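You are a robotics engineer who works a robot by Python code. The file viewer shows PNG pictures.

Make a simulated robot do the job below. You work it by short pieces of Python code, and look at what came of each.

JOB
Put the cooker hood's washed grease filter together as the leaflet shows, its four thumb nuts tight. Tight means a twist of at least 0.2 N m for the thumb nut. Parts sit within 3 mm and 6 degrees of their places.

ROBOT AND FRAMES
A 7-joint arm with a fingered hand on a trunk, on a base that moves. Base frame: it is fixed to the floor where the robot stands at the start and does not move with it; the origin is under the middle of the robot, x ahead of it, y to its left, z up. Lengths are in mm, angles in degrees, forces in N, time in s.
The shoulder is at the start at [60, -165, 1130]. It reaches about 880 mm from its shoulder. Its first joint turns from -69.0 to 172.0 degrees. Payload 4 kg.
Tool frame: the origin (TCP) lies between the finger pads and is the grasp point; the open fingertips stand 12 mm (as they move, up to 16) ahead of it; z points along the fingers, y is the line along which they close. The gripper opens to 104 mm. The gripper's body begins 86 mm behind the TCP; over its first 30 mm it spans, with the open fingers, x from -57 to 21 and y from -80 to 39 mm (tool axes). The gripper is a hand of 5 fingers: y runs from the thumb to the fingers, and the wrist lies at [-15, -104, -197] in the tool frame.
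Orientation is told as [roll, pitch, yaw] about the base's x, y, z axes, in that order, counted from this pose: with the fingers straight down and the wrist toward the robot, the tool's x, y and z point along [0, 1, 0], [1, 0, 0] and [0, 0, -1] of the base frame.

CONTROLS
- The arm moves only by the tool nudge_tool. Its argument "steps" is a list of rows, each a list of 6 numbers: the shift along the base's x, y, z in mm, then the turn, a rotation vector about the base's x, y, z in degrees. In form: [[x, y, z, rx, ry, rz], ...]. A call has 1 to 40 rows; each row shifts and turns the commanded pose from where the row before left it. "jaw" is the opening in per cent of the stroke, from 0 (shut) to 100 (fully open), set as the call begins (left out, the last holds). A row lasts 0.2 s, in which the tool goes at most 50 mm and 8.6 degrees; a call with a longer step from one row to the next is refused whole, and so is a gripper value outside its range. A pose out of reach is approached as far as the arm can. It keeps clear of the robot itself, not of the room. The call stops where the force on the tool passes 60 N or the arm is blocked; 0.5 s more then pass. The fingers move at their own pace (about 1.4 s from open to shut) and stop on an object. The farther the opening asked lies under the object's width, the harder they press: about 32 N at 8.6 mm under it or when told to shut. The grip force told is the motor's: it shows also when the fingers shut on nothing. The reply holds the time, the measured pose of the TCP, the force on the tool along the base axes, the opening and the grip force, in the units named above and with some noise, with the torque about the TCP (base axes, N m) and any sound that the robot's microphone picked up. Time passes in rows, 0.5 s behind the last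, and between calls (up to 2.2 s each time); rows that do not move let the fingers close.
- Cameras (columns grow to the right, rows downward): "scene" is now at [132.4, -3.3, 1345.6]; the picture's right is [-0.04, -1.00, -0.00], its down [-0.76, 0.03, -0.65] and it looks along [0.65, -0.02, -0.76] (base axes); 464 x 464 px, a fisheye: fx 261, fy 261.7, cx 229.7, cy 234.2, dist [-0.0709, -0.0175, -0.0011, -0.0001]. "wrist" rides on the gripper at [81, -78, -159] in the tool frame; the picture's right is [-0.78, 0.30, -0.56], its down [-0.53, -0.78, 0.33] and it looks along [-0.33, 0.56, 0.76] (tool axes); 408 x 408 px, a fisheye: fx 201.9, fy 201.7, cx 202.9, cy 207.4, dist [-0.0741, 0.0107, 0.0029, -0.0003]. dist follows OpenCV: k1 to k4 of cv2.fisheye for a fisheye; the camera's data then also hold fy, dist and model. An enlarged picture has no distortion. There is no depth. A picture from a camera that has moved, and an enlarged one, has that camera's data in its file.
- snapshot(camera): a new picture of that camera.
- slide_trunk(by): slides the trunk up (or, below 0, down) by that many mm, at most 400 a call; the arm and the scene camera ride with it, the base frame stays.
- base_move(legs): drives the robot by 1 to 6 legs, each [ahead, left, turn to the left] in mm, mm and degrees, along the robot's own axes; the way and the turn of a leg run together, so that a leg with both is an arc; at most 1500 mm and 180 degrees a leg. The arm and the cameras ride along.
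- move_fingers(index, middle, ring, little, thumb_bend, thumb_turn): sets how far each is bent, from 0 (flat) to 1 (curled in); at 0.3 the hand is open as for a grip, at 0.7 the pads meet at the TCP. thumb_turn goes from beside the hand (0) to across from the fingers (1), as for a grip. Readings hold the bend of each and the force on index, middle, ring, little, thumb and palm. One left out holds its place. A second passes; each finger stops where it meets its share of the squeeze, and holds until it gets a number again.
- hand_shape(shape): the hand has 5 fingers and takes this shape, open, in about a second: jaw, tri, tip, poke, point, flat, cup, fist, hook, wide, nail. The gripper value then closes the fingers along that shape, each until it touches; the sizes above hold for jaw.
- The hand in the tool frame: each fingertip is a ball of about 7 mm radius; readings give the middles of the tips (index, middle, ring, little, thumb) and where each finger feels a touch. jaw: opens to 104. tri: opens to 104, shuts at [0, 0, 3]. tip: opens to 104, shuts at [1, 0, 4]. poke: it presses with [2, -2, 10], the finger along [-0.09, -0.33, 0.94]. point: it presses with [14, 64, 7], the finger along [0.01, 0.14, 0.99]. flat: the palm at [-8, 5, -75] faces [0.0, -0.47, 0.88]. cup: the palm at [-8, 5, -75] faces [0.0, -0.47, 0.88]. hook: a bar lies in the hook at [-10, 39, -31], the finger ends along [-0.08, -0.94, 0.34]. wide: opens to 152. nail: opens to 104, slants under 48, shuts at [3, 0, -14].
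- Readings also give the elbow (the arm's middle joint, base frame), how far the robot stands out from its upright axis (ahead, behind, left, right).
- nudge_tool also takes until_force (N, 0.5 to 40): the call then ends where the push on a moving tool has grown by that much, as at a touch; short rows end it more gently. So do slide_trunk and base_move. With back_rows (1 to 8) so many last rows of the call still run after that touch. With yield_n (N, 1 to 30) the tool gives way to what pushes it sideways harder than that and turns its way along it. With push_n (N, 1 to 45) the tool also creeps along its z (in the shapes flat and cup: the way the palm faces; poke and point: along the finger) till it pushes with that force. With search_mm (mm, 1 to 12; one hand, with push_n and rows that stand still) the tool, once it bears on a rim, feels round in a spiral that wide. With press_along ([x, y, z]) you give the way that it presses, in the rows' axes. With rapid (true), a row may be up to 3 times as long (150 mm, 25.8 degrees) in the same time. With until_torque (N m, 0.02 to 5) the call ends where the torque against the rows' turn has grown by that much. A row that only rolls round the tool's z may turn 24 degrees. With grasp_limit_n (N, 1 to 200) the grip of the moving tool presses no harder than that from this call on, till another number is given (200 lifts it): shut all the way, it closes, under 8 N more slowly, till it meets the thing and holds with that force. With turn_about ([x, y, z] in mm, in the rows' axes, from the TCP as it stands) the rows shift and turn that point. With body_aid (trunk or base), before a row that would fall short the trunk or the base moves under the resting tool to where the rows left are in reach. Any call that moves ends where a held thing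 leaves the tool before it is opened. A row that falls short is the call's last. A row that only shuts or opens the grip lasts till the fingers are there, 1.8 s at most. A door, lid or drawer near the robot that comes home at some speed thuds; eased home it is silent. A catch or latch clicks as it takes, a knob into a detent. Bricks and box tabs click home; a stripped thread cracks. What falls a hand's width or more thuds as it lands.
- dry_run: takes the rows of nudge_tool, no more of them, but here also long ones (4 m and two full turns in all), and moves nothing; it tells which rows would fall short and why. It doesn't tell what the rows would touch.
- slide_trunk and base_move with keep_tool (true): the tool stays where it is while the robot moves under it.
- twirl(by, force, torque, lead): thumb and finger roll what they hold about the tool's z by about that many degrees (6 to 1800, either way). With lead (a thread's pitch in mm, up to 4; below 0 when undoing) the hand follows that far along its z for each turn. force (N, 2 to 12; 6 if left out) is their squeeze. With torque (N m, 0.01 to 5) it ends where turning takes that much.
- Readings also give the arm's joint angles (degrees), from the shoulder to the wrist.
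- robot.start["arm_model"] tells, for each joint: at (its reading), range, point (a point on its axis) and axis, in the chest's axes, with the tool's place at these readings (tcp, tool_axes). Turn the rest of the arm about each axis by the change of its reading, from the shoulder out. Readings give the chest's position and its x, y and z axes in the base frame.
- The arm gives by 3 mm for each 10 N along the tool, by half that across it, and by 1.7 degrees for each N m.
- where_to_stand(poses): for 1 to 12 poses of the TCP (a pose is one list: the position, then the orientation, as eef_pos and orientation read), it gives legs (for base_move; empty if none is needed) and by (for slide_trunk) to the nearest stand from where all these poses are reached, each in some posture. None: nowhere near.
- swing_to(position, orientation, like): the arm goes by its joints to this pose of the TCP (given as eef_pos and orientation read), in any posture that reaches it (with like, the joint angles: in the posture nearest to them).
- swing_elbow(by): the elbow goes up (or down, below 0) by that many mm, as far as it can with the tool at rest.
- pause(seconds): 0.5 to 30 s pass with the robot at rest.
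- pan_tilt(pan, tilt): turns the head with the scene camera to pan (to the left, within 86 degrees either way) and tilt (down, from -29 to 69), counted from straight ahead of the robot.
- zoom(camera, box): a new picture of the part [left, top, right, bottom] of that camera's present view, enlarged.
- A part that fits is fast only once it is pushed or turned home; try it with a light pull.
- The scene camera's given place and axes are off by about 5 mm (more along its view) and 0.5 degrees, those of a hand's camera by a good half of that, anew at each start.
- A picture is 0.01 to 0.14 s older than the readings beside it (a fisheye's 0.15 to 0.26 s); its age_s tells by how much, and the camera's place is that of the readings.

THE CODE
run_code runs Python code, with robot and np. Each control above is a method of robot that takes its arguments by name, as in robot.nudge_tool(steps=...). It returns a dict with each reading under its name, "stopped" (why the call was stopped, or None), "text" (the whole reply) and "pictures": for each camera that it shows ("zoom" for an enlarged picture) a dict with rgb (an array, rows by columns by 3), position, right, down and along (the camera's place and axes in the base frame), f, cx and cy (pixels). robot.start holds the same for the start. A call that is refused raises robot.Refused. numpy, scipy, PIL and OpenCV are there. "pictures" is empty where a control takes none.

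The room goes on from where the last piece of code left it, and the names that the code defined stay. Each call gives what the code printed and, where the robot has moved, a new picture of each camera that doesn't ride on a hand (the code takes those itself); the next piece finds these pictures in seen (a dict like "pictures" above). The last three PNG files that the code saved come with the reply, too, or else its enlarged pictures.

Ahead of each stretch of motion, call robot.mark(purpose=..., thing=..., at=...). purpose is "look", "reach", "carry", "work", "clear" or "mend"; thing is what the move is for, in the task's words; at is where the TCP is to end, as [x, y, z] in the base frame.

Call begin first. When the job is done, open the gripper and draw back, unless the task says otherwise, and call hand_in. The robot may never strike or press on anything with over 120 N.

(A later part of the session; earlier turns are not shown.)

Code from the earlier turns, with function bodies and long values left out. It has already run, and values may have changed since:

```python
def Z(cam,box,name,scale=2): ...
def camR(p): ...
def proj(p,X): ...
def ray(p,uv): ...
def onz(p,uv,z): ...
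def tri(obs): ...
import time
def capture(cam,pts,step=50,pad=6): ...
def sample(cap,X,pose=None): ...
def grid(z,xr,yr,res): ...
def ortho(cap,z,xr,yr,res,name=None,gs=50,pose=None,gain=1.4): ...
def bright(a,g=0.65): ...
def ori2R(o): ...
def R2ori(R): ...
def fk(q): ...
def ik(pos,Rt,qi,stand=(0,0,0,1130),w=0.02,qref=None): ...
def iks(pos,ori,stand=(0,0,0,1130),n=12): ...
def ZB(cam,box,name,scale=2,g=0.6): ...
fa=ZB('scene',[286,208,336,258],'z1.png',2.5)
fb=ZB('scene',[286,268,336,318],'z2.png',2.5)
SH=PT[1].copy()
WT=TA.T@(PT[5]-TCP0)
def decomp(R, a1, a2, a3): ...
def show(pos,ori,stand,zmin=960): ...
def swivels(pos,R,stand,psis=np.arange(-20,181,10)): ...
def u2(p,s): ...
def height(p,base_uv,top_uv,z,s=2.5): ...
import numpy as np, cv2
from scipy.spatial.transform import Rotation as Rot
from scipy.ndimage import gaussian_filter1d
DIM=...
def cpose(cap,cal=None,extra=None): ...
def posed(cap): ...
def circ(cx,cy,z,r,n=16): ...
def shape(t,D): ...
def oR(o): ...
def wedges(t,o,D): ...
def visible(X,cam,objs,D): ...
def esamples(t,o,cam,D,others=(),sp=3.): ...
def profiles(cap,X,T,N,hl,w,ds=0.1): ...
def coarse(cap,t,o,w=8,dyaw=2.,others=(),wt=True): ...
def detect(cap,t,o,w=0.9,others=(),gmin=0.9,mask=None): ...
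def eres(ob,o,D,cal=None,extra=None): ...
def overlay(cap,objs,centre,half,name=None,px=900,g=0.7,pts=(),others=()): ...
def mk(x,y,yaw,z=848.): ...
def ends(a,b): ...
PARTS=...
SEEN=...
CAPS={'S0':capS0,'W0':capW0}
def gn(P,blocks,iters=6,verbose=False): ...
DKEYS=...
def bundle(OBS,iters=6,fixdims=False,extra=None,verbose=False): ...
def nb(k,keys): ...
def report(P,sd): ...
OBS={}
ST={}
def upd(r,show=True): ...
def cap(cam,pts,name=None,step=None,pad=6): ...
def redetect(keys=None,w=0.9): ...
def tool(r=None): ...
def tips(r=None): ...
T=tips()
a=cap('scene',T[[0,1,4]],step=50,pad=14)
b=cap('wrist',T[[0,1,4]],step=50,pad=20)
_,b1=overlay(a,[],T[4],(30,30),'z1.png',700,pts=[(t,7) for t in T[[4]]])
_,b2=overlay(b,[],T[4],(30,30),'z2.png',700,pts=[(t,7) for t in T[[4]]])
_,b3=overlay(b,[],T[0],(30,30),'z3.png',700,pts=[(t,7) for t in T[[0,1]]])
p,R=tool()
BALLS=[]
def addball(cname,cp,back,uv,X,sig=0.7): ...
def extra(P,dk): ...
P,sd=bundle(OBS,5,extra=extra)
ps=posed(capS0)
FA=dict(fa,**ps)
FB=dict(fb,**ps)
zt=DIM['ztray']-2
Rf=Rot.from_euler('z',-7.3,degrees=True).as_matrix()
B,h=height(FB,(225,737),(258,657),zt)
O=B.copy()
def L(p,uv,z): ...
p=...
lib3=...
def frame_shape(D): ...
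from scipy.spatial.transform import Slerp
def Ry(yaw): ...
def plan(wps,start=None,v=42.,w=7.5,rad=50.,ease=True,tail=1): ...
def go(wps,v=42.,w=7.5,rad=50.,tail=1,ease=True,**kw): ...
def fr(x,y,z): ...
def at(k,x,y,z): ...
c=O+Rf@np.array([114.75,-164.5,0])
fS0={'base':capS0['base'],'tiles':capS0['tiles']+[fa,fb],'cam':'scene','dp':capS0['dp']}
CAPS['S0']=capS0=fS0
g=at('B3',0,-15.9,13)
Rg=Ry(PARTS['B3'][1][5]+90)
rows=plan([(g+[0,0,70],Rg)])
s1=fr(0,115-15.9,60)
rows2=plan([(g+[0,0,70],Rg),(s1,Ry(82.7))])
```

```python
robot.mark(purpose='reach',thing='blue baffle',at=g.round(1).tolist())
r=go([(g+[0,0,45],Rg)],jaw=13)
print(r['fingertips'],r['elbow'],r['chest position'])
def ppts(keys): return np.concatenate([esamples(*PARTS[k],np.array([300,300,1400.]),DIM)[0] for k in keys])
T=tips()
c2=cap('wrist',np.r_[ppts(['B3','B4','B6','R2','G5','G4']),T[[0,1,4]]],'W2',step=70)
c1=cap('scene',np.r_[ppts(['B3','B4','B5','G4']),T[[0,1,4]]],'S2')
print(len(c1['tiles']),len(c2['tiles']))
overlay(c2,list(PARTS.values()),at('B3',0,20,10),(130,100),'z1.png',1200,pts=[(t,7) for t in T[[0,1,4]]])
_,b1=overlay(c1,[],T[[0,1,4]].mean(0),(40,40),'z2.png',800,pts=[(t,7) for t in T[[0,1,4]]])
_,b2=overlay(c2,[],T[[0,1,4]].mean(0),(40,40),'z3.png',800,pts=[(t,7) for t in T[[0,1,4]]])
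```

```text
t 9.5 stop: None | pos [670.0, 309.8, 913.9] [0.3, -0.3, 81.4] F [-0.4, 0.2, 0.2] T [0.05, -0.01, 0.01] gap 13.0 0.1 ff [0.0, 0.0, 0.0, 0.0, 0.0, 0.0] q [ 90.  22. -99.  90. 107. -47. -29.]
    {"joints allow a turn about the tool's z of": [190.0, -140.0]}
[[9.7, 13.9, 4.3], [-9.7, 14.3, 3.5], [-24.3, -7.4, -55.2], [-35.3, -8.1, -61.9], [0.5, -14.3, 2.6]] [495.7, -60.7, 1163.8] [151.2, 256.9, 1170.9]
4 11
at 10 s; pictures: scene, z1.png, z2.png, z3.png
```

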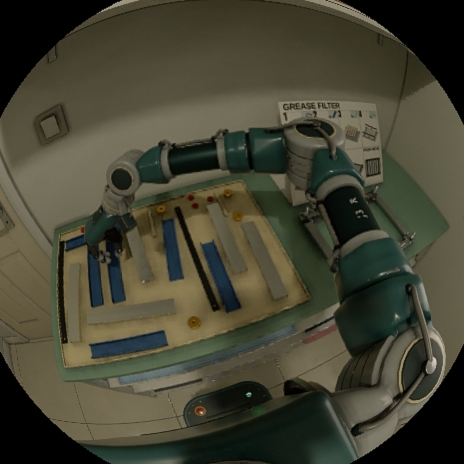

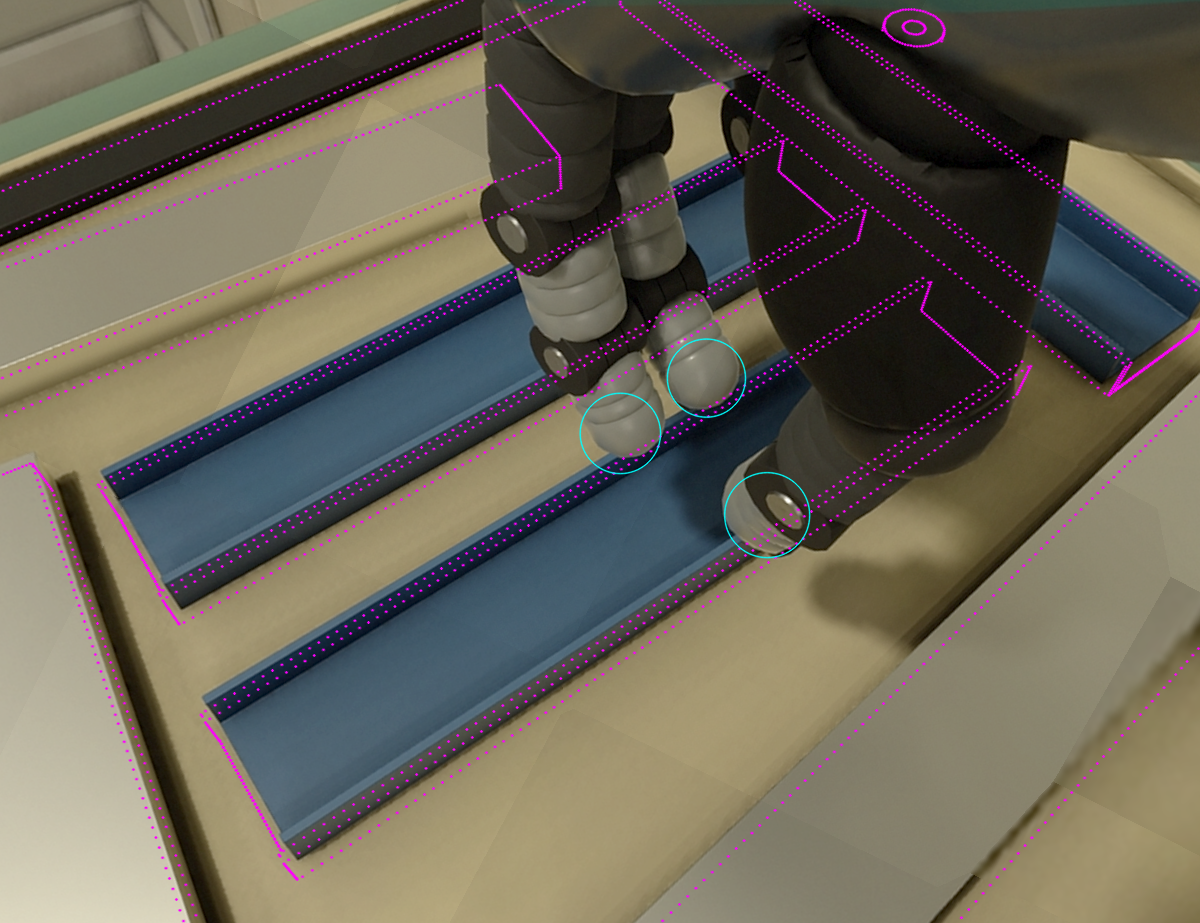

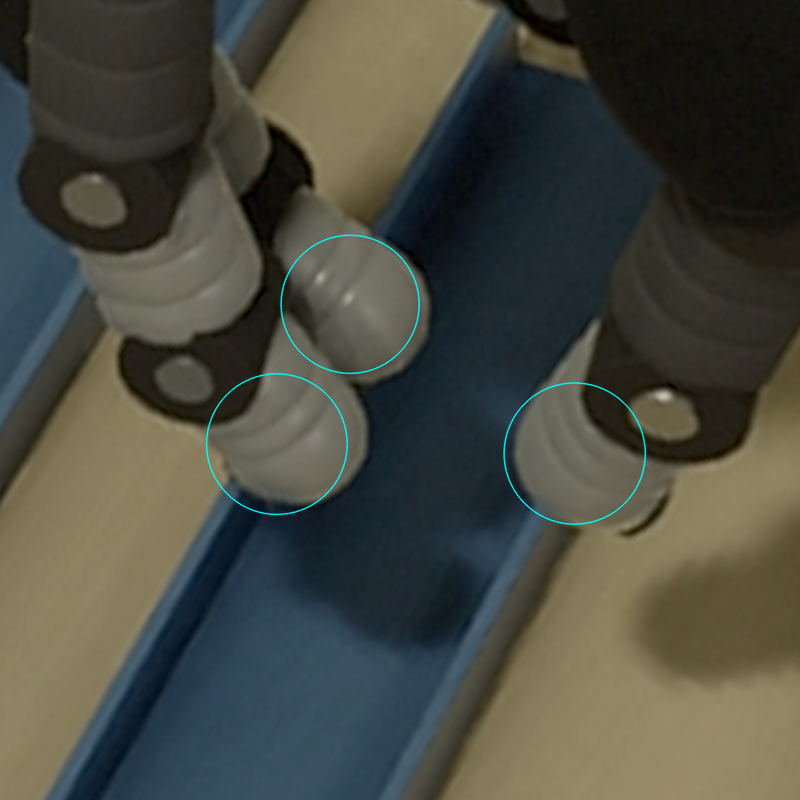

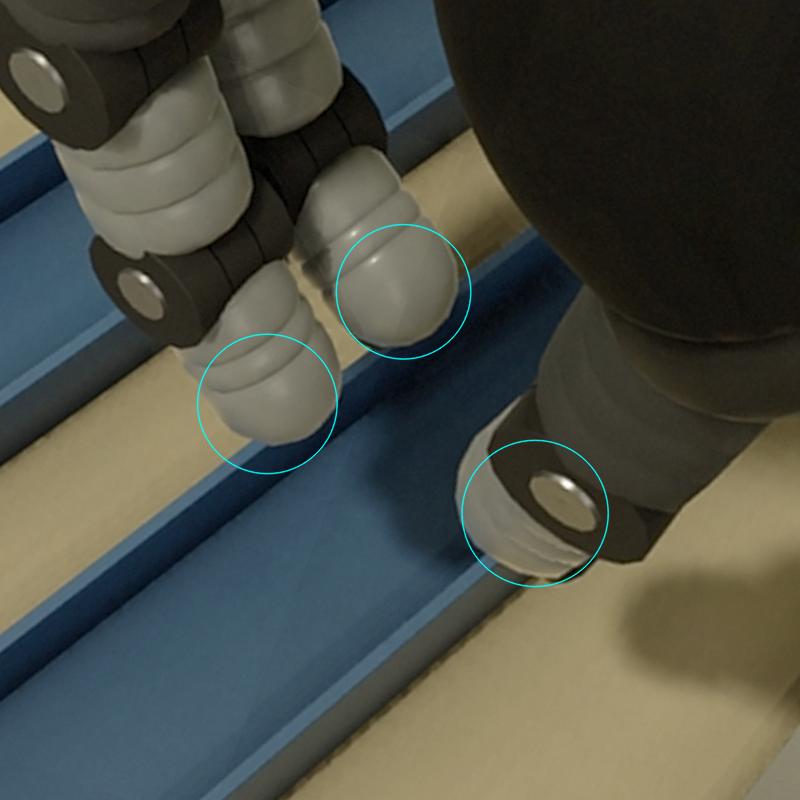

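```python
print(g, ST['robot x, y, heading'])
def occl(cp,r=None):
    """mask of points hidden by the hand (rough capsules in the tool frame)"""
    st=cp['st']; p,R=tool(st); cam=cpose(cp)[0]; T=np.array(st['fingertips'])
    caps=[]
    for i,x in ((0,8),(1,-10)):
        m=np.array([x,max(T[i][1]+22,45),-35.]); caps+=[(T[i],m,11),(m,np.array([x,35,-85.]),14)]
    caps+=[(T[4],np.array([3,min(T[4][1]-15,-35),-35.]),13),(np.array([3,min(T[4][1]-15,-35),-35.]),np.array([5,-55,-105.]),21),(np.array([-17,15,-95.]),np.array([-17,-100,-190.]),45),(T[2],np.array([-28,35,-55.]),14),(T[3],np.array([-40,30,-65.]),14)]
    def f(X):
        ok=np.ones(len(X),bool); D=X-cam; Ln=np.linalg.norm(D,axis=1); D=D/Ln[:,None]
        for a,b,rad in caps:
            for t in np.linspace(0,1,int(np.linalg.norm(b-a)/rad*2)+2):
                c=R@(a+t*(b-a))+p-cam; s=D@c; ok&=~((c@c-s*s<rad*rad)&(s<Ln)&(s>0))
        return ok
    return f
def redetect(keys=None,w=0.9):
    for c in (keys or SEEN):
        m=occl(CAPS[c]) if 'st' in CAPS[c] else None
        for k in SEEN[c]: OBS[c,k]=detect(CAPS[c],*PARTS[k],w=w,others=nb(k,SEEN[c]),mask=m)
def addview(c,keys,w=5):
    SEEN[c]=keys; m=occl(CAPS[c])
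    for k in keys:
        t,o=PARTS[k]; o2,sc=coarse(CAPS[c],t,o,w=w,dyaw=0.6); print(c,k,(o2-o)[[0,1,5]],round(sc,2))
        OBS[c,k]=detect(CAPS[c],t,o2,w=0.9,mask=m)
addview('W2',['B3','B4','G4','R2']); addview('S2',['B3','B4','B5','G4'])
SEEN['S0'].append('F'); OBS['S0','F']=detect(capS0,*PARTS['F'],w=1.0)
BALLS=[(c,d,X,1.2) for c,d,X,s in BALLS]
addball('S2',c1,b1,(300,438),T[0],1.2); addball('S2',c1,b1,(365,318),T[1],1.2); addball('S2',c1,b1,(590,455),T[4],1.2)
addball('W2',c2,b2,(278,381),T[0],1.2); addball('W2',c2,b2,(395,286),T[1],1.2); addball('W2',c2,b2,(533,500),T[4],1.2)
for w in (0.9,0.8):
    P,sd=bundle(OBS,5,extra=extra); redetect(w=w)
P,sd=bundle(OBS,5,extra=extra);report(P,sd)
for c in SEEN: print(c,CAPS[c]['dp'],np.median(np.abs(np.concatenate([eres(OBS[c,k],PARTS[k][1],DIM) for k in SEEN[c]]))).round(2))
for k in ['B3','B4','F']: print(k,PARTS[k][1])
for c,d,X,s in BALLS:
    o,R=cpose(CAPS[c]); dd=d@R; print(c,(o+dd*((X-o)@dd)-X)@tool(CAPS[c]['st'])[1])
```

```text
[670.97 308.71 869.24] [149.9, 259.9, -7.2]
W2 B3 [1.8 2.6 0. ] 0.6
W2 B4 [1.8 2.6 0. ] 0.64
W2 G4 [ 1.8  3.4 -0.2] 0.83
W2 R2 [ 1.8  2.2 -0.2] 0.52
S2 B3 [ 0.2 -0.2  0. ] 0.63
S2 B4 [ 0.6 -0.2  0. ] 0.76
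S2 B5 [ 0.2 -0.2  0. ] 0.83
S2 G4 [ 0.2 -0.2  0. ] 0.51
{'Lb': 190.12, 'Wb': 33.84, 'Hb': 11.5, 'tb': 1.89, 'fb': 0.64, 'Lg': 222.19, 'Wg': 33.87, 'Hg': 11.66, 'tg': 2.0, 'fg': 0.73, 'Lr': 322.83, 'Wr': 15.74, 'Hr': 5.35, 'Dr': 299.54, 'rh': 3.58, 'rn': 12.95, 'Hn': 12.53, 'rnh': 3.1, 'rw': 8.92, 'Hw': 4.61, 'rwh': 3.3, 'ztray': 856.36, 'ztab': 857.87, 'FL': 230.37, 'FW': 329.07, 'Fi': 189.65, 'Fj': 161.53, 'Fr': 4.33, 'h1': 1.06, 'h2': 13.13, 'h3': 19.25, 'hs': 13.3, 'ws': 24.82, 'ht': 9.6, 'wt': 11.03, 'hb': 20.09, 'wb': 28.96, 'pit': 45.85, 'Sx': 203.61, 'hp': 24.98, 'rp': 7.15, 'rs': 2.88, 'hst': 50.0, 'ch': 1.8}
sd ztray 0.68
scene [-3.25 -4.34 -0.06 -0.29 -0.19  0.13] [0.49 0.5  0.78 0.03 0.04 0.05]
wrist [-1.71  0.02 -2.3  -0.19  0.08  0.11] [0.42 0.36 0.64 0.05 0.04 0.05]
S0 [-0.   -0.38  0.31  0.02 -0.01  0.  ] 0.08
W0 [0.14 0.34 0.08 0.03 0.04 0.01] 0.09
S1 [ 0.02  0.15 -0.26 -0.01  0.02  0.01] 0.09
W1 [-0.04 -0.4   0.24 -0.05 -0.01  0.04] 0.09
W2 [-0.14  0.06 -0.34  0.01 -0.03 -0.04] 0.06
S2 [-0.04  0.18 -0.05 -0.01 -0.   -0.01] 0.08
B3 [673.31 326.12 856.36   0.     0.    -8.42]
B4 [686.33 384.7  856.36   0.     0.    -8.8 ]
F [ 450.72 -318.4   857.87    0.      0.     -7.34]
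S1 [ 1.28 -1.4  -0.58]
W1 [ 0.45 -1.06  0.36]
W1 [ 0.72 -0.21  0.51]
W1 [0.56 0.06 0.26]
S2 [-0.7  -0.13 -0.5 ]
S2 [0.96 0.   0.79]
S2 [ 0.09  0.28 -0.01]
W2 [-1.21 -0.05 -0.52]
W2 [0.96 0.28 0.37]
W2 [ 0.08 -0.15  0.1 ]
at 10 s; pictures: none, as the robot has not moved
```

```python
g=at('B3',0,-15.9,13); Rg=Ry(PARTS['B3'][1][5]+90); print(g)
r=go([(g+[0,0,4],Rg)],v=15,tail=0)
r=upd(robot.nudge_tool(steps=[[0,0,-1,0,0,0]]*8,until_force=2.5)); print(r['fingertips'],r['text'][-400:])
```

```text
[670.99 310.39 869.36]
t 10.9 stop: None | pos [671.8, 310.7, 873.8] [-0.1, 0.0, 81.9] F [-0.2, -0.2, -0.6] T [-0.01, 0.02, 0.01] gap 13.0 0.1 ff [0.0, 0.1, 0.0, 0.0, 0.1, 0.0] q [  87.   21. -102.   88.  106.  -44.  -32.]
    {"joints allow a turn about the tool's z of": [20.0, -140.0]}
t 12.9 stop: stopped in row 8: the force on the tool changed by as much as was asked; the commanded pose now lies on the row's line, as far along as the tool got | pos [671.7, 309.0, 868.3] [-0.2, -0.1, 81.9] F [-0.4, -0.3, 2.5] T [0.05, -0.03, 0.02] gap 12.9 0.2 ff [0.0, 1.8, 0.0, 0.0, 0.1, 0.0] q [  86.   21. -102.   88.  106.  -43.  -32.]
    {'touch': [None, [-7.8, 29.9, 2.4], None, None, None], "joints allow a turn about the tool's z of": [20.0, -140.0], 'stopped in row 8': "the force on the tool changed by as much as was asked; the commanded pose now lies on the row's line, as far along as the tool got"}
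[[9.7, 13.9, 4.3], [-8.8, 14.5, 4.1], [-24.3, -7.4, -55.2], [-35.3, -8.1, -61.9], [0.5, -14.3, 2.6]] , 250.0]
robot x, y, heading: [149.9, 259.9, -7.2]
stands out: [580.0, 240.0, 240.0, 341.0]
chest position: [151.6, 258.7, 1164.4]
chest axes: [[0.9924, -0.1234, -0.0028], [0.1234, 0.9924, 0.0014], [0.0026, -0.0018, 1.0]]
head pan, tilt: [-21.9, 51.9]
stopped in row 8: the force on the tool changed by as much as was asked; the commanded pose now lies on the row's line, as far along as the tool got
at 13 s; pictures: scene
```

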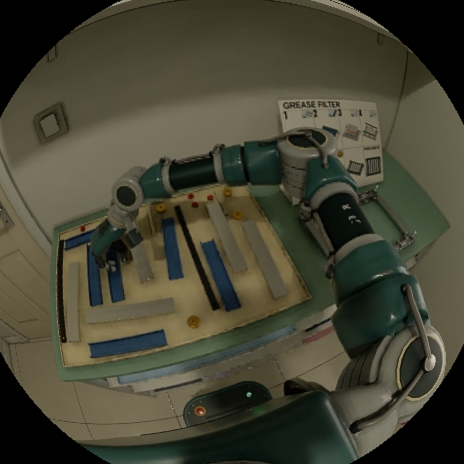

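```python
T=tips()
c2=cap('wrist',np.r_[ppts(['B3','B4']),T[[0,1,4]]],'W3',step=70)
c1=cap('scene',np.r_[ppts(['B3']),T[[0,1,4]]],'S3')
for c in ('W3','S3'):
    for k in('B3','B4')[:2 if c=='W3' else 1]:
        o2,sc=coarse(CAPS[c],*PARTS[k],w=3,dyaw=0.6); print(c,k,(o2-PARTS[k][1])[[0,1,5]],sc)
p,R=tool(); tp=R@np.array([-7.8,29.9,2.4])+p; o=PARTS['B3'][1]; print('touch in part',(tp-o[:3])@oR(o),'tips',(T[[0,1,4]]-o[:3])@oR(o))
_,b1=overlay(c1,[PARTS['B3']],T[[0,1,4]].mean(0),(45,45),'z2.png',900,pts=[(t,7) for t in T[[0,1,4]]]+[(tp,1)])
_,b2=overlay(c2,[PARTS['B3']],T[[0,1,4]].mean(0),(45,45),'z3.png',900,pts=[(t,7) for t in T[[0,1,4]]]+[(tp,1)])
```

```text
W3 B3 [ 0.6 -1.4  0. ] 0.5886273
W3 B4 [ 0.6 -1.8  0. ] 0.57501185
S3 B3 [0.2 0.2 0.2] 0.55291885
touch in part [ 8.55 12.78  9.62] tips [[ -8.85  -3.32   7.63]
 [  9.64  -2.61   7.9 ]
 [  0.5  -31.47   9.31]]
at 13 s; pictures: z2.png, z3.png
```

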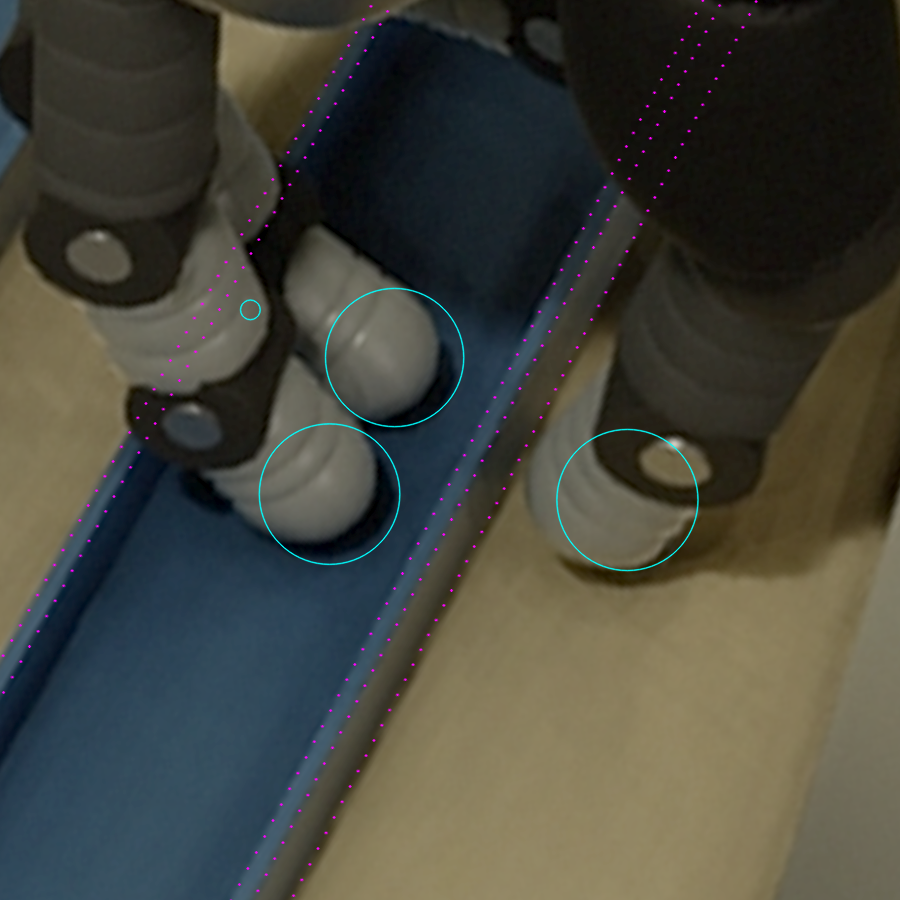

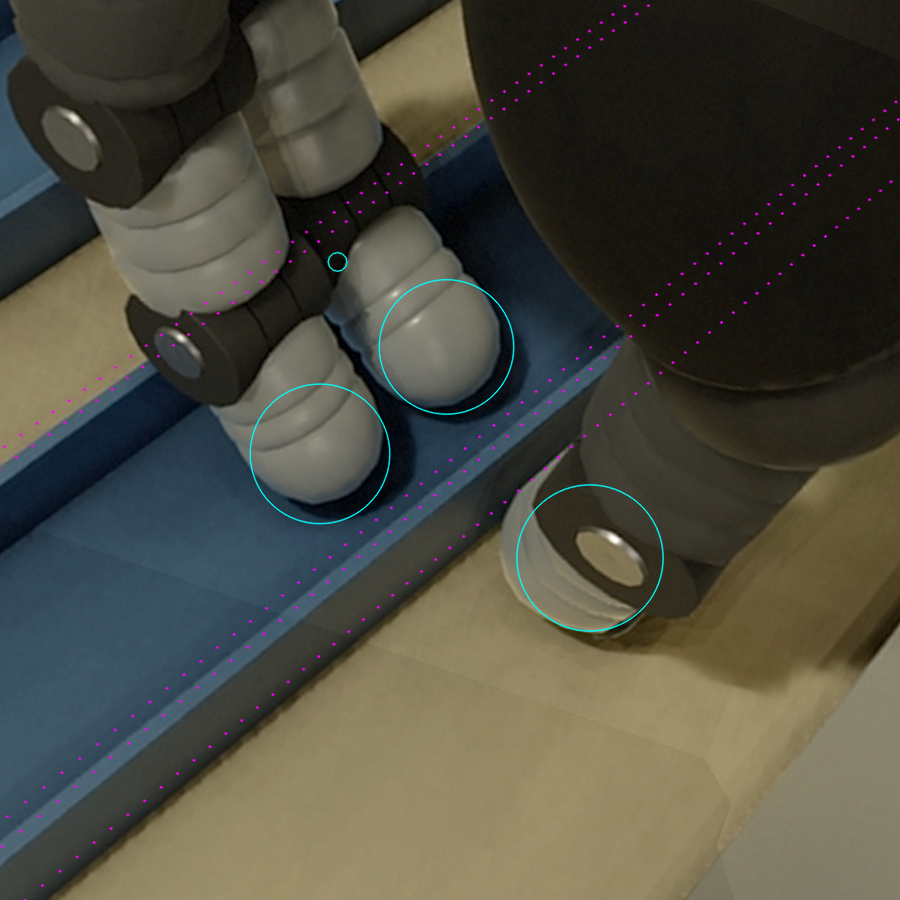

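```python
for c in ['W1','W2','W3']:
    st=CAPS[c]['st']; p,R=tool(st); b=CAPS[c]['base']
    pf,Rf_,_,_=fk(np.array(st['joint angles'])); C=np.array(st['chest axes']).T; 
    print(c,R.T@(b['position']-p),np.degrees(Rot.from_matrix(camR(b)@R).as_rotvec()),'fk-eef',C@pf+st['chest position']-p,'fk2',Rot.from_euler('z',-7.2,degrees=True).as_matrix()@pf+[149.9,259.9,st['chest position'][2]]-p,b['age_s'],st['chest position'],st['trunk travel left (down, up)'])
for c in ['S1','S2','S3']: print(c,CAPS[c]['base']['position'],CAPS[c]['base']['along']*100,CAPS[c]['base']['age_s'])
```

```text
W1 [  81.03  -79.36 -159.76] [  38.47  -38.48 -143.53] fk-eef [-2.35  0.47 -1.54] fk2 [-2.05  0.39 -1.15] 0.207 [150.0, 259.4, 1169.6] [-665.0, 245.0]
W2 [  80.64  -77.37 -160.29] [  38.55  -38.5  -143.66] fk-eef [-1.78 -0.89  2.14] fk2 [-2.22  0.64  3.54] 0.193 [151.2, 256.9, 1170.9] [-665.0, 245.0]
W3 [  81.03  -76.58 -159.72] [  38.63  -38.68 -143.64] fk-eef [-1.38  1.79  0.77] fk2 [-2.24  1.44  2.03] 0.183 [151.6, 258.7, 1164.4] [-660.0, 250.0]
S1 [ 267.6  215.4 1381.3] [ 53.76 -29.88 -78.84] 0.193
S2 [ 269.3  213.4 1381.2] [ 53.66 -29.77 -78.95] 0.211
S3 [ 269.   213.6 1376.6] [ 53.69 -29.77 -78.94] 0.202
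at 13 s; pictures: none, as the robot has not moved
```

```python
r=robot.snapshot(camera='wrist'); print(r.keys(), r['text']); print(r['pictures']['wrist']['position'],CAPS['W3']['base']['position'],r['pictures']['wrist']['age_s'])
c2=cap('wrist',np.r_[ppts(['B3']),T[[0,1,4]]],'W3b',step=70)
o2,sc=coarse(c2,*PARTS['B3'],w=3,dyaw=0.6); print((o2-PARTS['B3'][1])[[0,1,5]],sc)
```

```text
dict_keys(['stopped', 'text', 'taken', 'pictures']) taken
[ 580.1  244.4 1027.6] [ 580.1  244.4 1027.6] 0.183
[ 1.  -1.4  0.2] 0.5892004
at 13 s; pictures: 167_zoom.png, 168_zoom.png, 169_zoom.png
```

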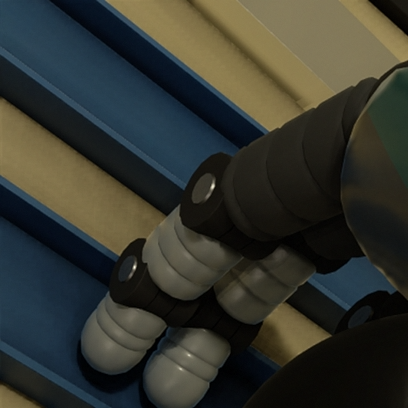

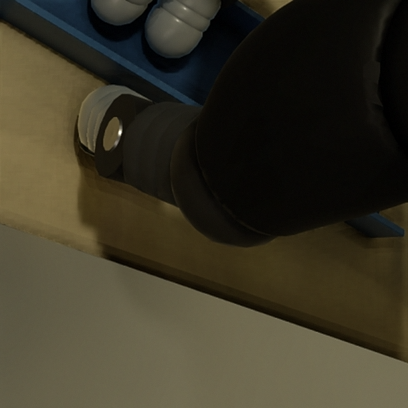

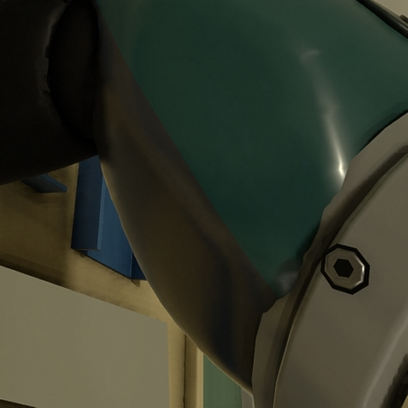

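```python
r=upd(robot.nudge_tool(steps=[[0,0.3,0,0,0,0]]*2+[[0,0,-0.7,0,0,0]]*6,jaw=7,until_force=2.0)); print(r['fingertips'])
```

```text
t 15.0 stop: stopped in row 6: the force on the tool changed by as much as was asked; the commanded pose now lies on the row's line, as far along as the tool got | pos [671.2, 310.1, 867.2] [-0.1, 0.0, 81.9] F [0.0, 1.8, 1.7] T [0.01, 0.02, -0.01] gap 5.7 2.7 ff [0.5, 1.5, 0.0, 0.1, 0.0, 0.0] q [  86.   21. -102.   88.  106.  -43.  -32.]
    {'touch': [[7.2, 6.9, 7.2], [-12.0, 5.0, 9.3], None, None, None], "joints allow a turn about the tool's z of": [20.0, -140.0], 'stopped in row 6': "the force on the tool changed by as much as was asked; the commanded pose now lies on the row's line, as far along as the tool got"}
[[8.8, 9.5, 2.8], [-8.7, 7.6, 2.8], [-25.2, -6.6, -59.7], [-35.9, -7.0, -66.8], [0.2, -8.1, 1.9]]
at 15 s; pictures: scene
```

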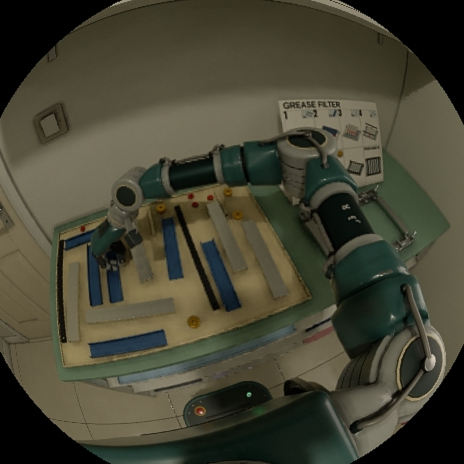

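```python
r=upd(robot.nudge_tool(steps=[[0,0,0.7,0,0,0]]+[[0]*6]*2,jaw=0,grasp_limit_n=15)); print(r['fingertips'])
s1=fr(0,115-15.9,45)
robot.mark(purpose='carry',thing='blue baffle',at=fr(0,115-15.9,14).round(1).tolist())
r=upd(robot.nudge_tool(steps=[[0,0,4,0,0,0],[0,0,10,0,0,0],[0,0,14,0,0,0],[0,0,8,0,0,0]]+[[0]*6]*2)); print(r['fingertips'])
p,R=tool(); HELD=np.r_[at('B3',0,0,0)+[0,0,p[2]-867.9],0,0,PARTS['B3'][1][5]]
def hp(o,t='blue'): return esamples(t,o,np.array([300,300,1400.]),DIM)[0]
c2=cap('wrist',hp(HELD),'W4',step=70); c1=cap('scene',hp(HELD),'S4')
overlay(c1,[('blue',HELD)],HELD[:3],(110,110),'z1.png',900); overlay(c2,[('blue',HELD)],HELD[:3],(110,80),'z2.png',1100);
```

```text
t 16.1 stop: None | pos [669.1, 309.5, 868.1] [-0.1, 0.0, 81.9] F [-0.3, -0.3, -0.7] T [0.03, 0.0, 0.02] gap 2.6 15.5 ff [5.8, 6.3, 0.0, 0.0, 12.1, 0.0] q [  86.   21. -102.   88.  106.  -43.  -32.]
    {'mean force': [0.26, 0.42, 0.73], 'touch': [[8.1, 3.0, 2.5], [-9.4, 2.6, 2.6], None, None, [-0.5, 0.6, 1.7]], "joints allow a turn about the tool's z of": [20.0, -140.0]}
[[8.5, 7.8, 2.7], [-9.9, 7.7, 3.5], [-25.1, -7.8, -60.7], [-35.9, -7.0, -66.8], [-0.2, -4.9, 2.3]]
t 17.5 stop: None | pos [671.4, 310.2, 903.6] [-0.1, 0.0, 81.9] F [-0.5, -0.2, -0.8] T [0.01, -0.02, -0.03] gap 2.9 14.5 ff [6.1, 5.8, 0.0, 0.0, 12.0, 0.1] q [  89.   22. -100.   89.  107.  -46.  -30.]
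    {'mean force': [-0.11, 0.44, -0.79], 'touch': [[8.4, 3.3, 2.5], [-9.0, 2.0, 1.9], None, None, [0.1, 1.6, 1.5]], "joints allow a turn about the tool's z of": [190.0, -140.0]}
[[8.5, 7.8, 2.7], [-9.9, 7.7, 3.5], [-25.1, -5.5, -65.2], [-37.0, -6.3, -69.6], [0.0, -3.8, 1.7]]
at 18 s; pictures: scene, z1.png, z2.png
```

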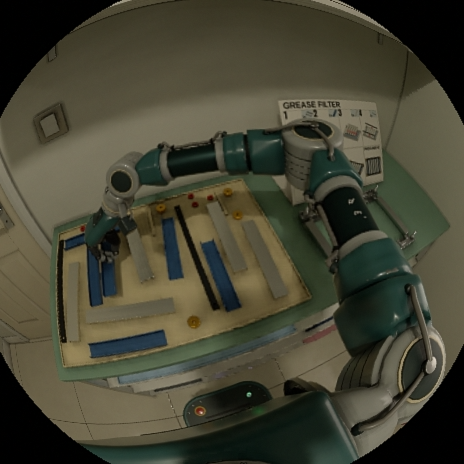

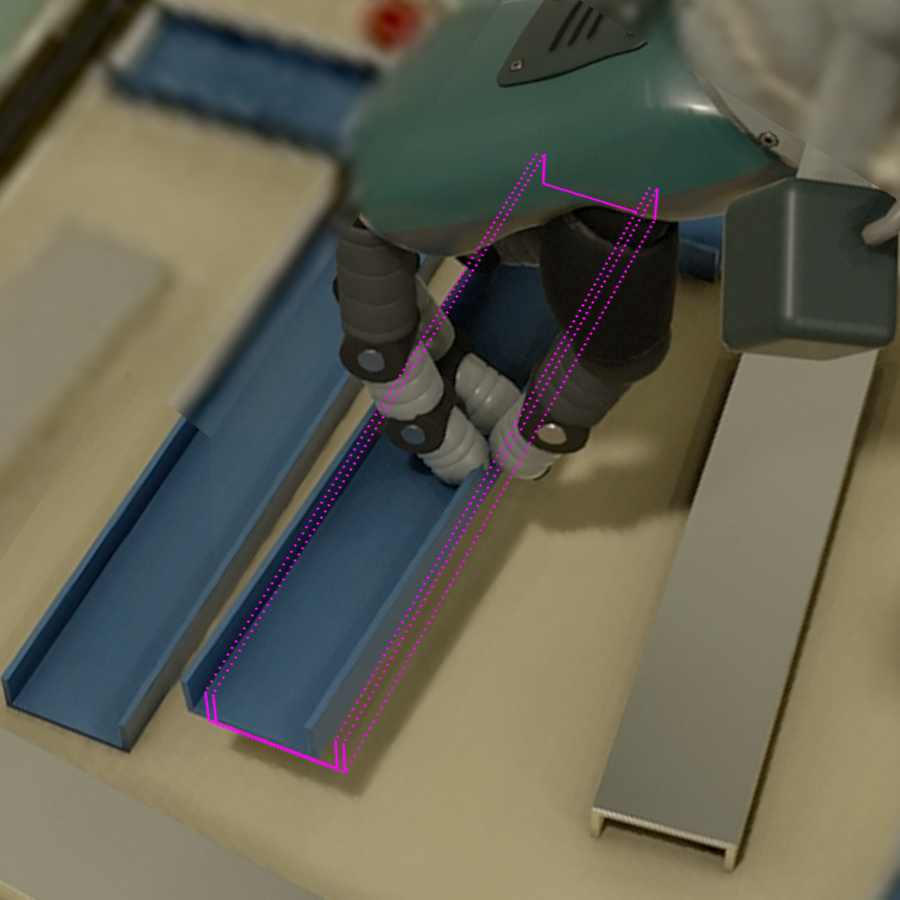

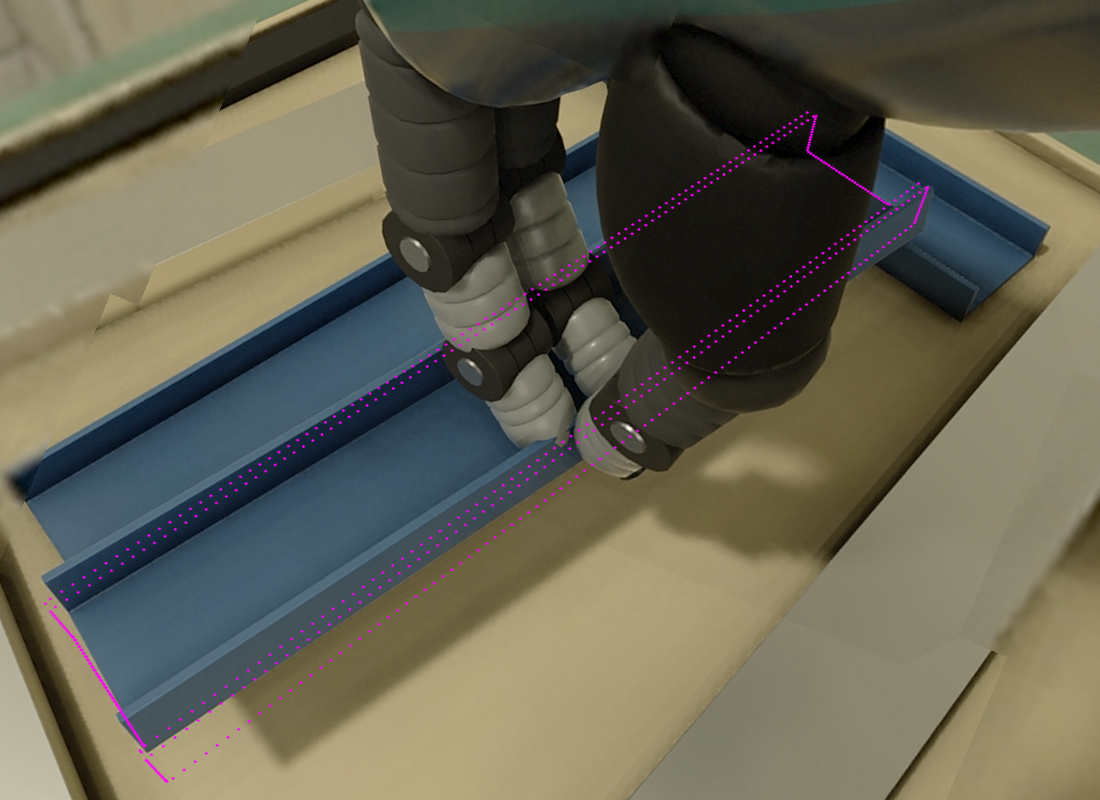

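```python
lib4=r'''
def addd(o,d):
    R=Rot.from_rotvec(np.radians(d[3:])).as_matrix()@oR(o); return np.r_[o[:3]+d[:3],Rot.from_matrix(R).as_euler('xyz',degrees=True)]
def search6(caps,t,o,sig,others=(),w=9):
    Js=[];Gs=[]
    for cp in caps:
        cam=cpose(cp)[0]; X,I,T,N,hl=esamples(t,o,cam,DIM,others)
        s,g,ok=profiles(cp,X,T,N,hl,w); ok&=occl(cp)(X)
        Js.append(np.c_[N,np.radians(1)*np.cross(X-o[:3],N)][ok]); Gs.append(g[ok])
    J=np.concatenate(Js); G=np.concatenate(Gs); rg=np.random.default_rng(1); R=oR(o); sig=np.array(sig,float); ar=np.arange(len(J))[None,:]
    Bm=np.zeros((6,6)); Bm[:3,:3]=R; Bm[3:,3:]=R; J=J@Bm
    pop=rg.normal(size=(6000,6))*sig; pop[0]=0
    for sm,k in [(8,.35),(6,.25),(4,.18),(3,.12),(2,.08),(2,.05),(1,.03),(1,0)]:
        g=np.tanh(gaussian_filter1d(G,sm,axis=1)/2.5)
        ix=np.clip(np.round((pop@J.T-s[0])/(s[1]-s[0])).astype(int),0,len(s)-1)
        sc=g[ar,ix].mean(1)-0.002*((pop/np.maximum(sig,1e-6))**2).sum(1); top=pop[np.argsort(-sc)[:60]]
        pop=np.r_[top,np.repeat(top,60,0)+rg.normal(size=(3600,6))*sig*k]
    return addd(o,Bm@top[0]),sc.max()
def refine6(caps,t,o,sig=(5,5,5,5,5,5),others=(),ws=(0.9,0.7),free_dp=False):
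    sig=np.maximum(np.array(sig,float),1e-3)
    for w in ws:
        obs=[detect(cp,t,o,w=w,others=others,mask=occl(cp)) for cp in caps]
        Bm=np.zeros((6,6)); Bm[:3,:3]=Bm[3:,3:]=oR(o); P={'d':np.zeros(6)}
        bl=[(['d'],lambda P,ob=ob:eres(ob,addd(o,Bm@P['d']),DIM)/0.2,(1.,ob['w']*0.3)) for ob in obs if len(ob['I'])]+[(['d'],lambda P:P['d']/sig,None)]
        sd=gn(P,bl,4); o=addd(o,Bm@P['d'])
    return o,sd['d'],[(len(ob['I']),ob['n'],round(float(np.median(abs(eres(ob,o,DIM)))),2)) for ob in obs if len(ob['I'])]
def camtool(cp):
    """tool pose implied by the wrist camera's pose"""
    o,R=cpose(cp); Rt=R.T@CT_R; return o-Rt@CT_p,Rt
def incam(cp,o):
    c,R=cpose(cp); return R@(o[:3]-c),R@oR(o)
def fromcam(cp,rel):
    c,R=cpose(cp); return np.r_[c+R.T@rel[0],Rot.from_matrix(R.T@rel[1]).as_euler('xyz',degrees=True)]
'''
exec(lib4)
t0=time.time()
o,sc=search6([c1,c2],'blue',HELD,[1.5,2,1.5,4,1,2]); print(o,sc)
o,sd,q=refine6([c1,c2],'blue',o); print(o,sd,q,time.time()-t0)
o_w,sc=search6([c2],'blue',HELD,[1.5,2,1.5,4,1,2]); o_w,sd,q=refine6([c2],'blue',o_w); print('wrist only',o_w,sd,q)
HELD=o
overlay(c1,[('blue',HELD)],HELD[:3],(110,110),'z1.png',900); overlay(c2,[('blue',HELD)],HELD[:3],(110,80),'z2.png',1100);
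```

```text
[674.17 328.76 889.21  -5.22   1.24 -10.35] 0.6300676477790027
[674.5  329.89 887.18  -4.29   2.38  -9.97] [0.09 0.37 0.63 0.32 0.41 0.22] [(97, 178, 0.15), (79, 167, 0.14)] 0.4298996925354004
wrist only [674.   327.55 891.02  -5.33   0.1  -11.05] [0.13 0.8  1.01 0.57 0.5  0.35] [(80, 165, 0.04)]
at 18 s; pictures: z1.png, z2.png
```

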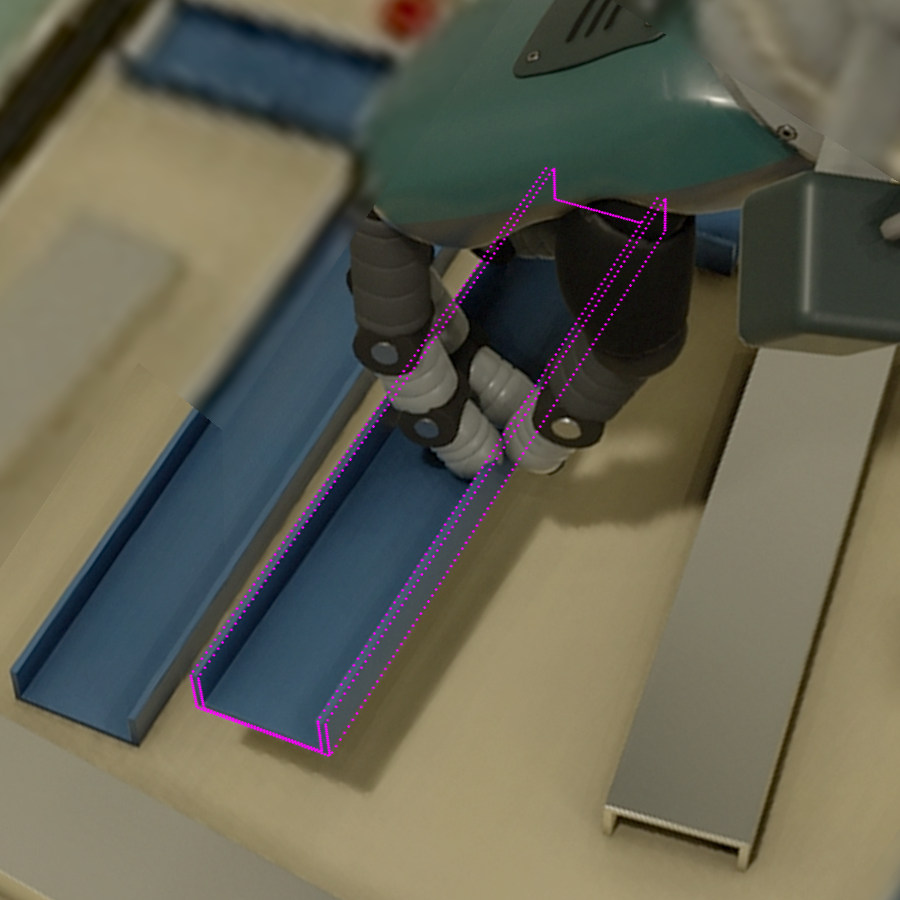

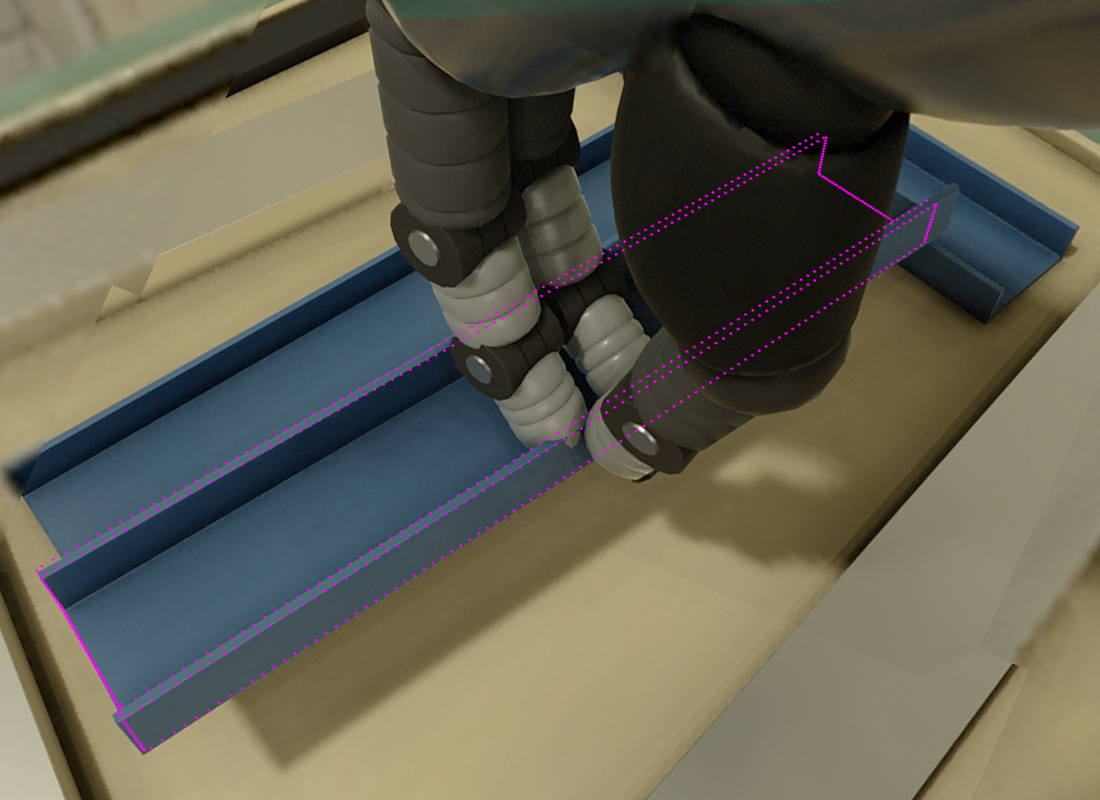

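```python
lib5=r'''
def occl(cp):
    st=cp['st']; p,R=tool(st); cam=cpose(cp)[0]; T=np.array(st['fingertips'])
    caps=[]
    for i,x in ((0,8),(1,-10)):
        m=np.array([x,max(T[i][1]+32,42),-30.]); caps+=[(T[i],m,10),(m,np.array([x,35,-85.]),12)]
    m=np.array([1,min(T[4][1]-22,-30),-35.]); m2=np.array([2,-48,-75.])
    caps+=[(T[4],m,11),(m,m2,15),(m2,np.array([4,-52,-100.]),17),(np.array([-17,15,-98.]),np.array([-17,-100,-190.]),38),(T[2],np.array([-28,35,-55.]),12),(T[3],np.array([-40,30,-65.]),12)]
    if cp['cam']=='scene': caps+=[(np.array([81,-78,-175.]),np.array([20,-70,-170.]),35)]
    S=[(R@(a+t*(b-a))+p,rad) for a,b,rad in caps for t in np.linspace(0,1,int(np.linalg.norm(b-a)/rad*2)+2)]
    if cp['cam']=='scene':
        E=np.array(st['elbow']); W=R@WT+p; Sh=np.array(st['chest axes']).T@SH+st['chest position']
        S+=[(a+t*(b-a),rad) for a,b,rad in((Sh,E,55),(E,W,45)) for t in np.linspace(0,1,14)]
    def f(X):
        ok=np.ones(len(X),bool); D=X-cam; Ln=np.linalg.norm(D,axis=1); D=D/Ln[:,None]
        for c,rad in S:
            c=c-cam; s=D@c; ok&=~((c@c-s*s<rad*rad)&(s<Ln)&(s>0))
        return ok
    return f
def localize(cp,keys,others=(),sig=(1.,1.,1.,.1,.1,.1),verbose=True):
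    objs=[PARTS[k] for k in keys]; cp['dp']=np.zeros(6); cam,Rc=cpose(cp); Js=[];Gs=[]; m=occl(cp)
    for i,(t,o) in enumerate(objs):
        X,I,T,N,hl=esamples(t,o,cam,DIM,list(others)+objs[:i]+objs[i+1:]); s,g,ok=profiles(cp,X,T,N,hl,4); ok&=m(X); Js.append(N[ok]); Gs.append(g[ok])
    J=np.concatenate(Js); g=np.tanh(gaussian_filter1d(np.concatenate(Gs),2,axis=1)/2.5)
    d=np.arange(-3,3.1,.25); pop=np.stack(np.meshgrid(d,d,[-1,0,1.]),-1).reshape(-1,3)
    sc=g[np.arange(len(J))[None],np.clip(np.round((pop@J.T-s[0])/.1).astype(int),0,len(s)-1)].mean(1)-0.002*(pop**2).sum(1)
    cp['dp']=np.r_[-Rc@pop[sc.argmax()],0,0,0]; sig=np.array(sig)
    for w in(0.9,0.7):
        obs=[(detect(cp,t,o,w=w,others=list(others)+objs[:i]+objs[i+1:],mask=m),o) for i,(t,o) in enumerate(objs)]; obs=[x for x in obs if len(x[0]['I'])]
        P={'d':cp['dp'].copy()}
        sd=gn(P,[(['d'],lambda P,ob=ob,o=o:eres(ob,o,DIM,None,P['d'])/0.2,(1.,ob['w']*0.3)) for ob,o in obs]+[(['d'],lambda P:P['d']/sig,None)],4); cp['dp']=P['d']
    r=np.concatenate([eres(ob,o,DIM) for ob,o in obs])
    if verbose: print('loc',cp['cam'],'shift',Rc.T@cp['dp'][:3],'rot',cp['dp'][3:],'n',len(r),'/',len(J),'med',np.median(abs(r)).round(2))
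'''
exec(lib5)
B3T=PARTS.pop('B3'); PARTS['B3']=B3T
c2=cap('wrist',np.r_[hp(HELD),ppts(['B4','G4','B6','G3'])],'W4',step=70); c1=cap('scene',np.r_[hp(HELD),ppts(['B4','G4','G3'])],'S4')
localize(c2,['B4','G4','B6','G3'],[('blue',o_w)]); localize(c1,['B4','G4','G3'],[('blue',o_w)])
for cs in ([c2],[c1],[c1,c2]):
    o,sc=search6(cs,'blue',o_w,[1,1,1,2,1,1]); o,sd,q=refine6(cs,'blue',o); print(o,sd,q)
HELD=o
overlay(c1,[('blue',HELD)],HELD[:3],(110,110),'z1.png',900); overlay(c2,[('blue',HELD)],HELD[:3],(110,80),'z2.png',1100);
```

```text
loc wrist shift [0.58 0.07 0.6 ] rot [ 0.13 -0.03  0.04] n 232 / 277 med 0.07
loc scene shift [-0.45  0.34  0.02] rot [-0.    0.03  0.04] n 329 / 343 med 0.13
[674.3  327.84 891.96  -5.28   0.2  -10.97] [0.13 0.8  1.   0.56 0.49 0.35] [(80, 165, 0.04)]
[673.71 327.84 892.05  -5.47  -0.12 -11.23] [1.2  1.37 2.49 0.62 0.97 0.51] [(100, 178, 0.07)]
[674.17 327.89 891.89  -5.17  -0.41 -11.35] [0.07 0.34 0.56 0.28 0.36 0.21] [(100, 178, 0.06), (81, 165, 0.04)]
at 18 s; pictures: z1.png, z2.png
```

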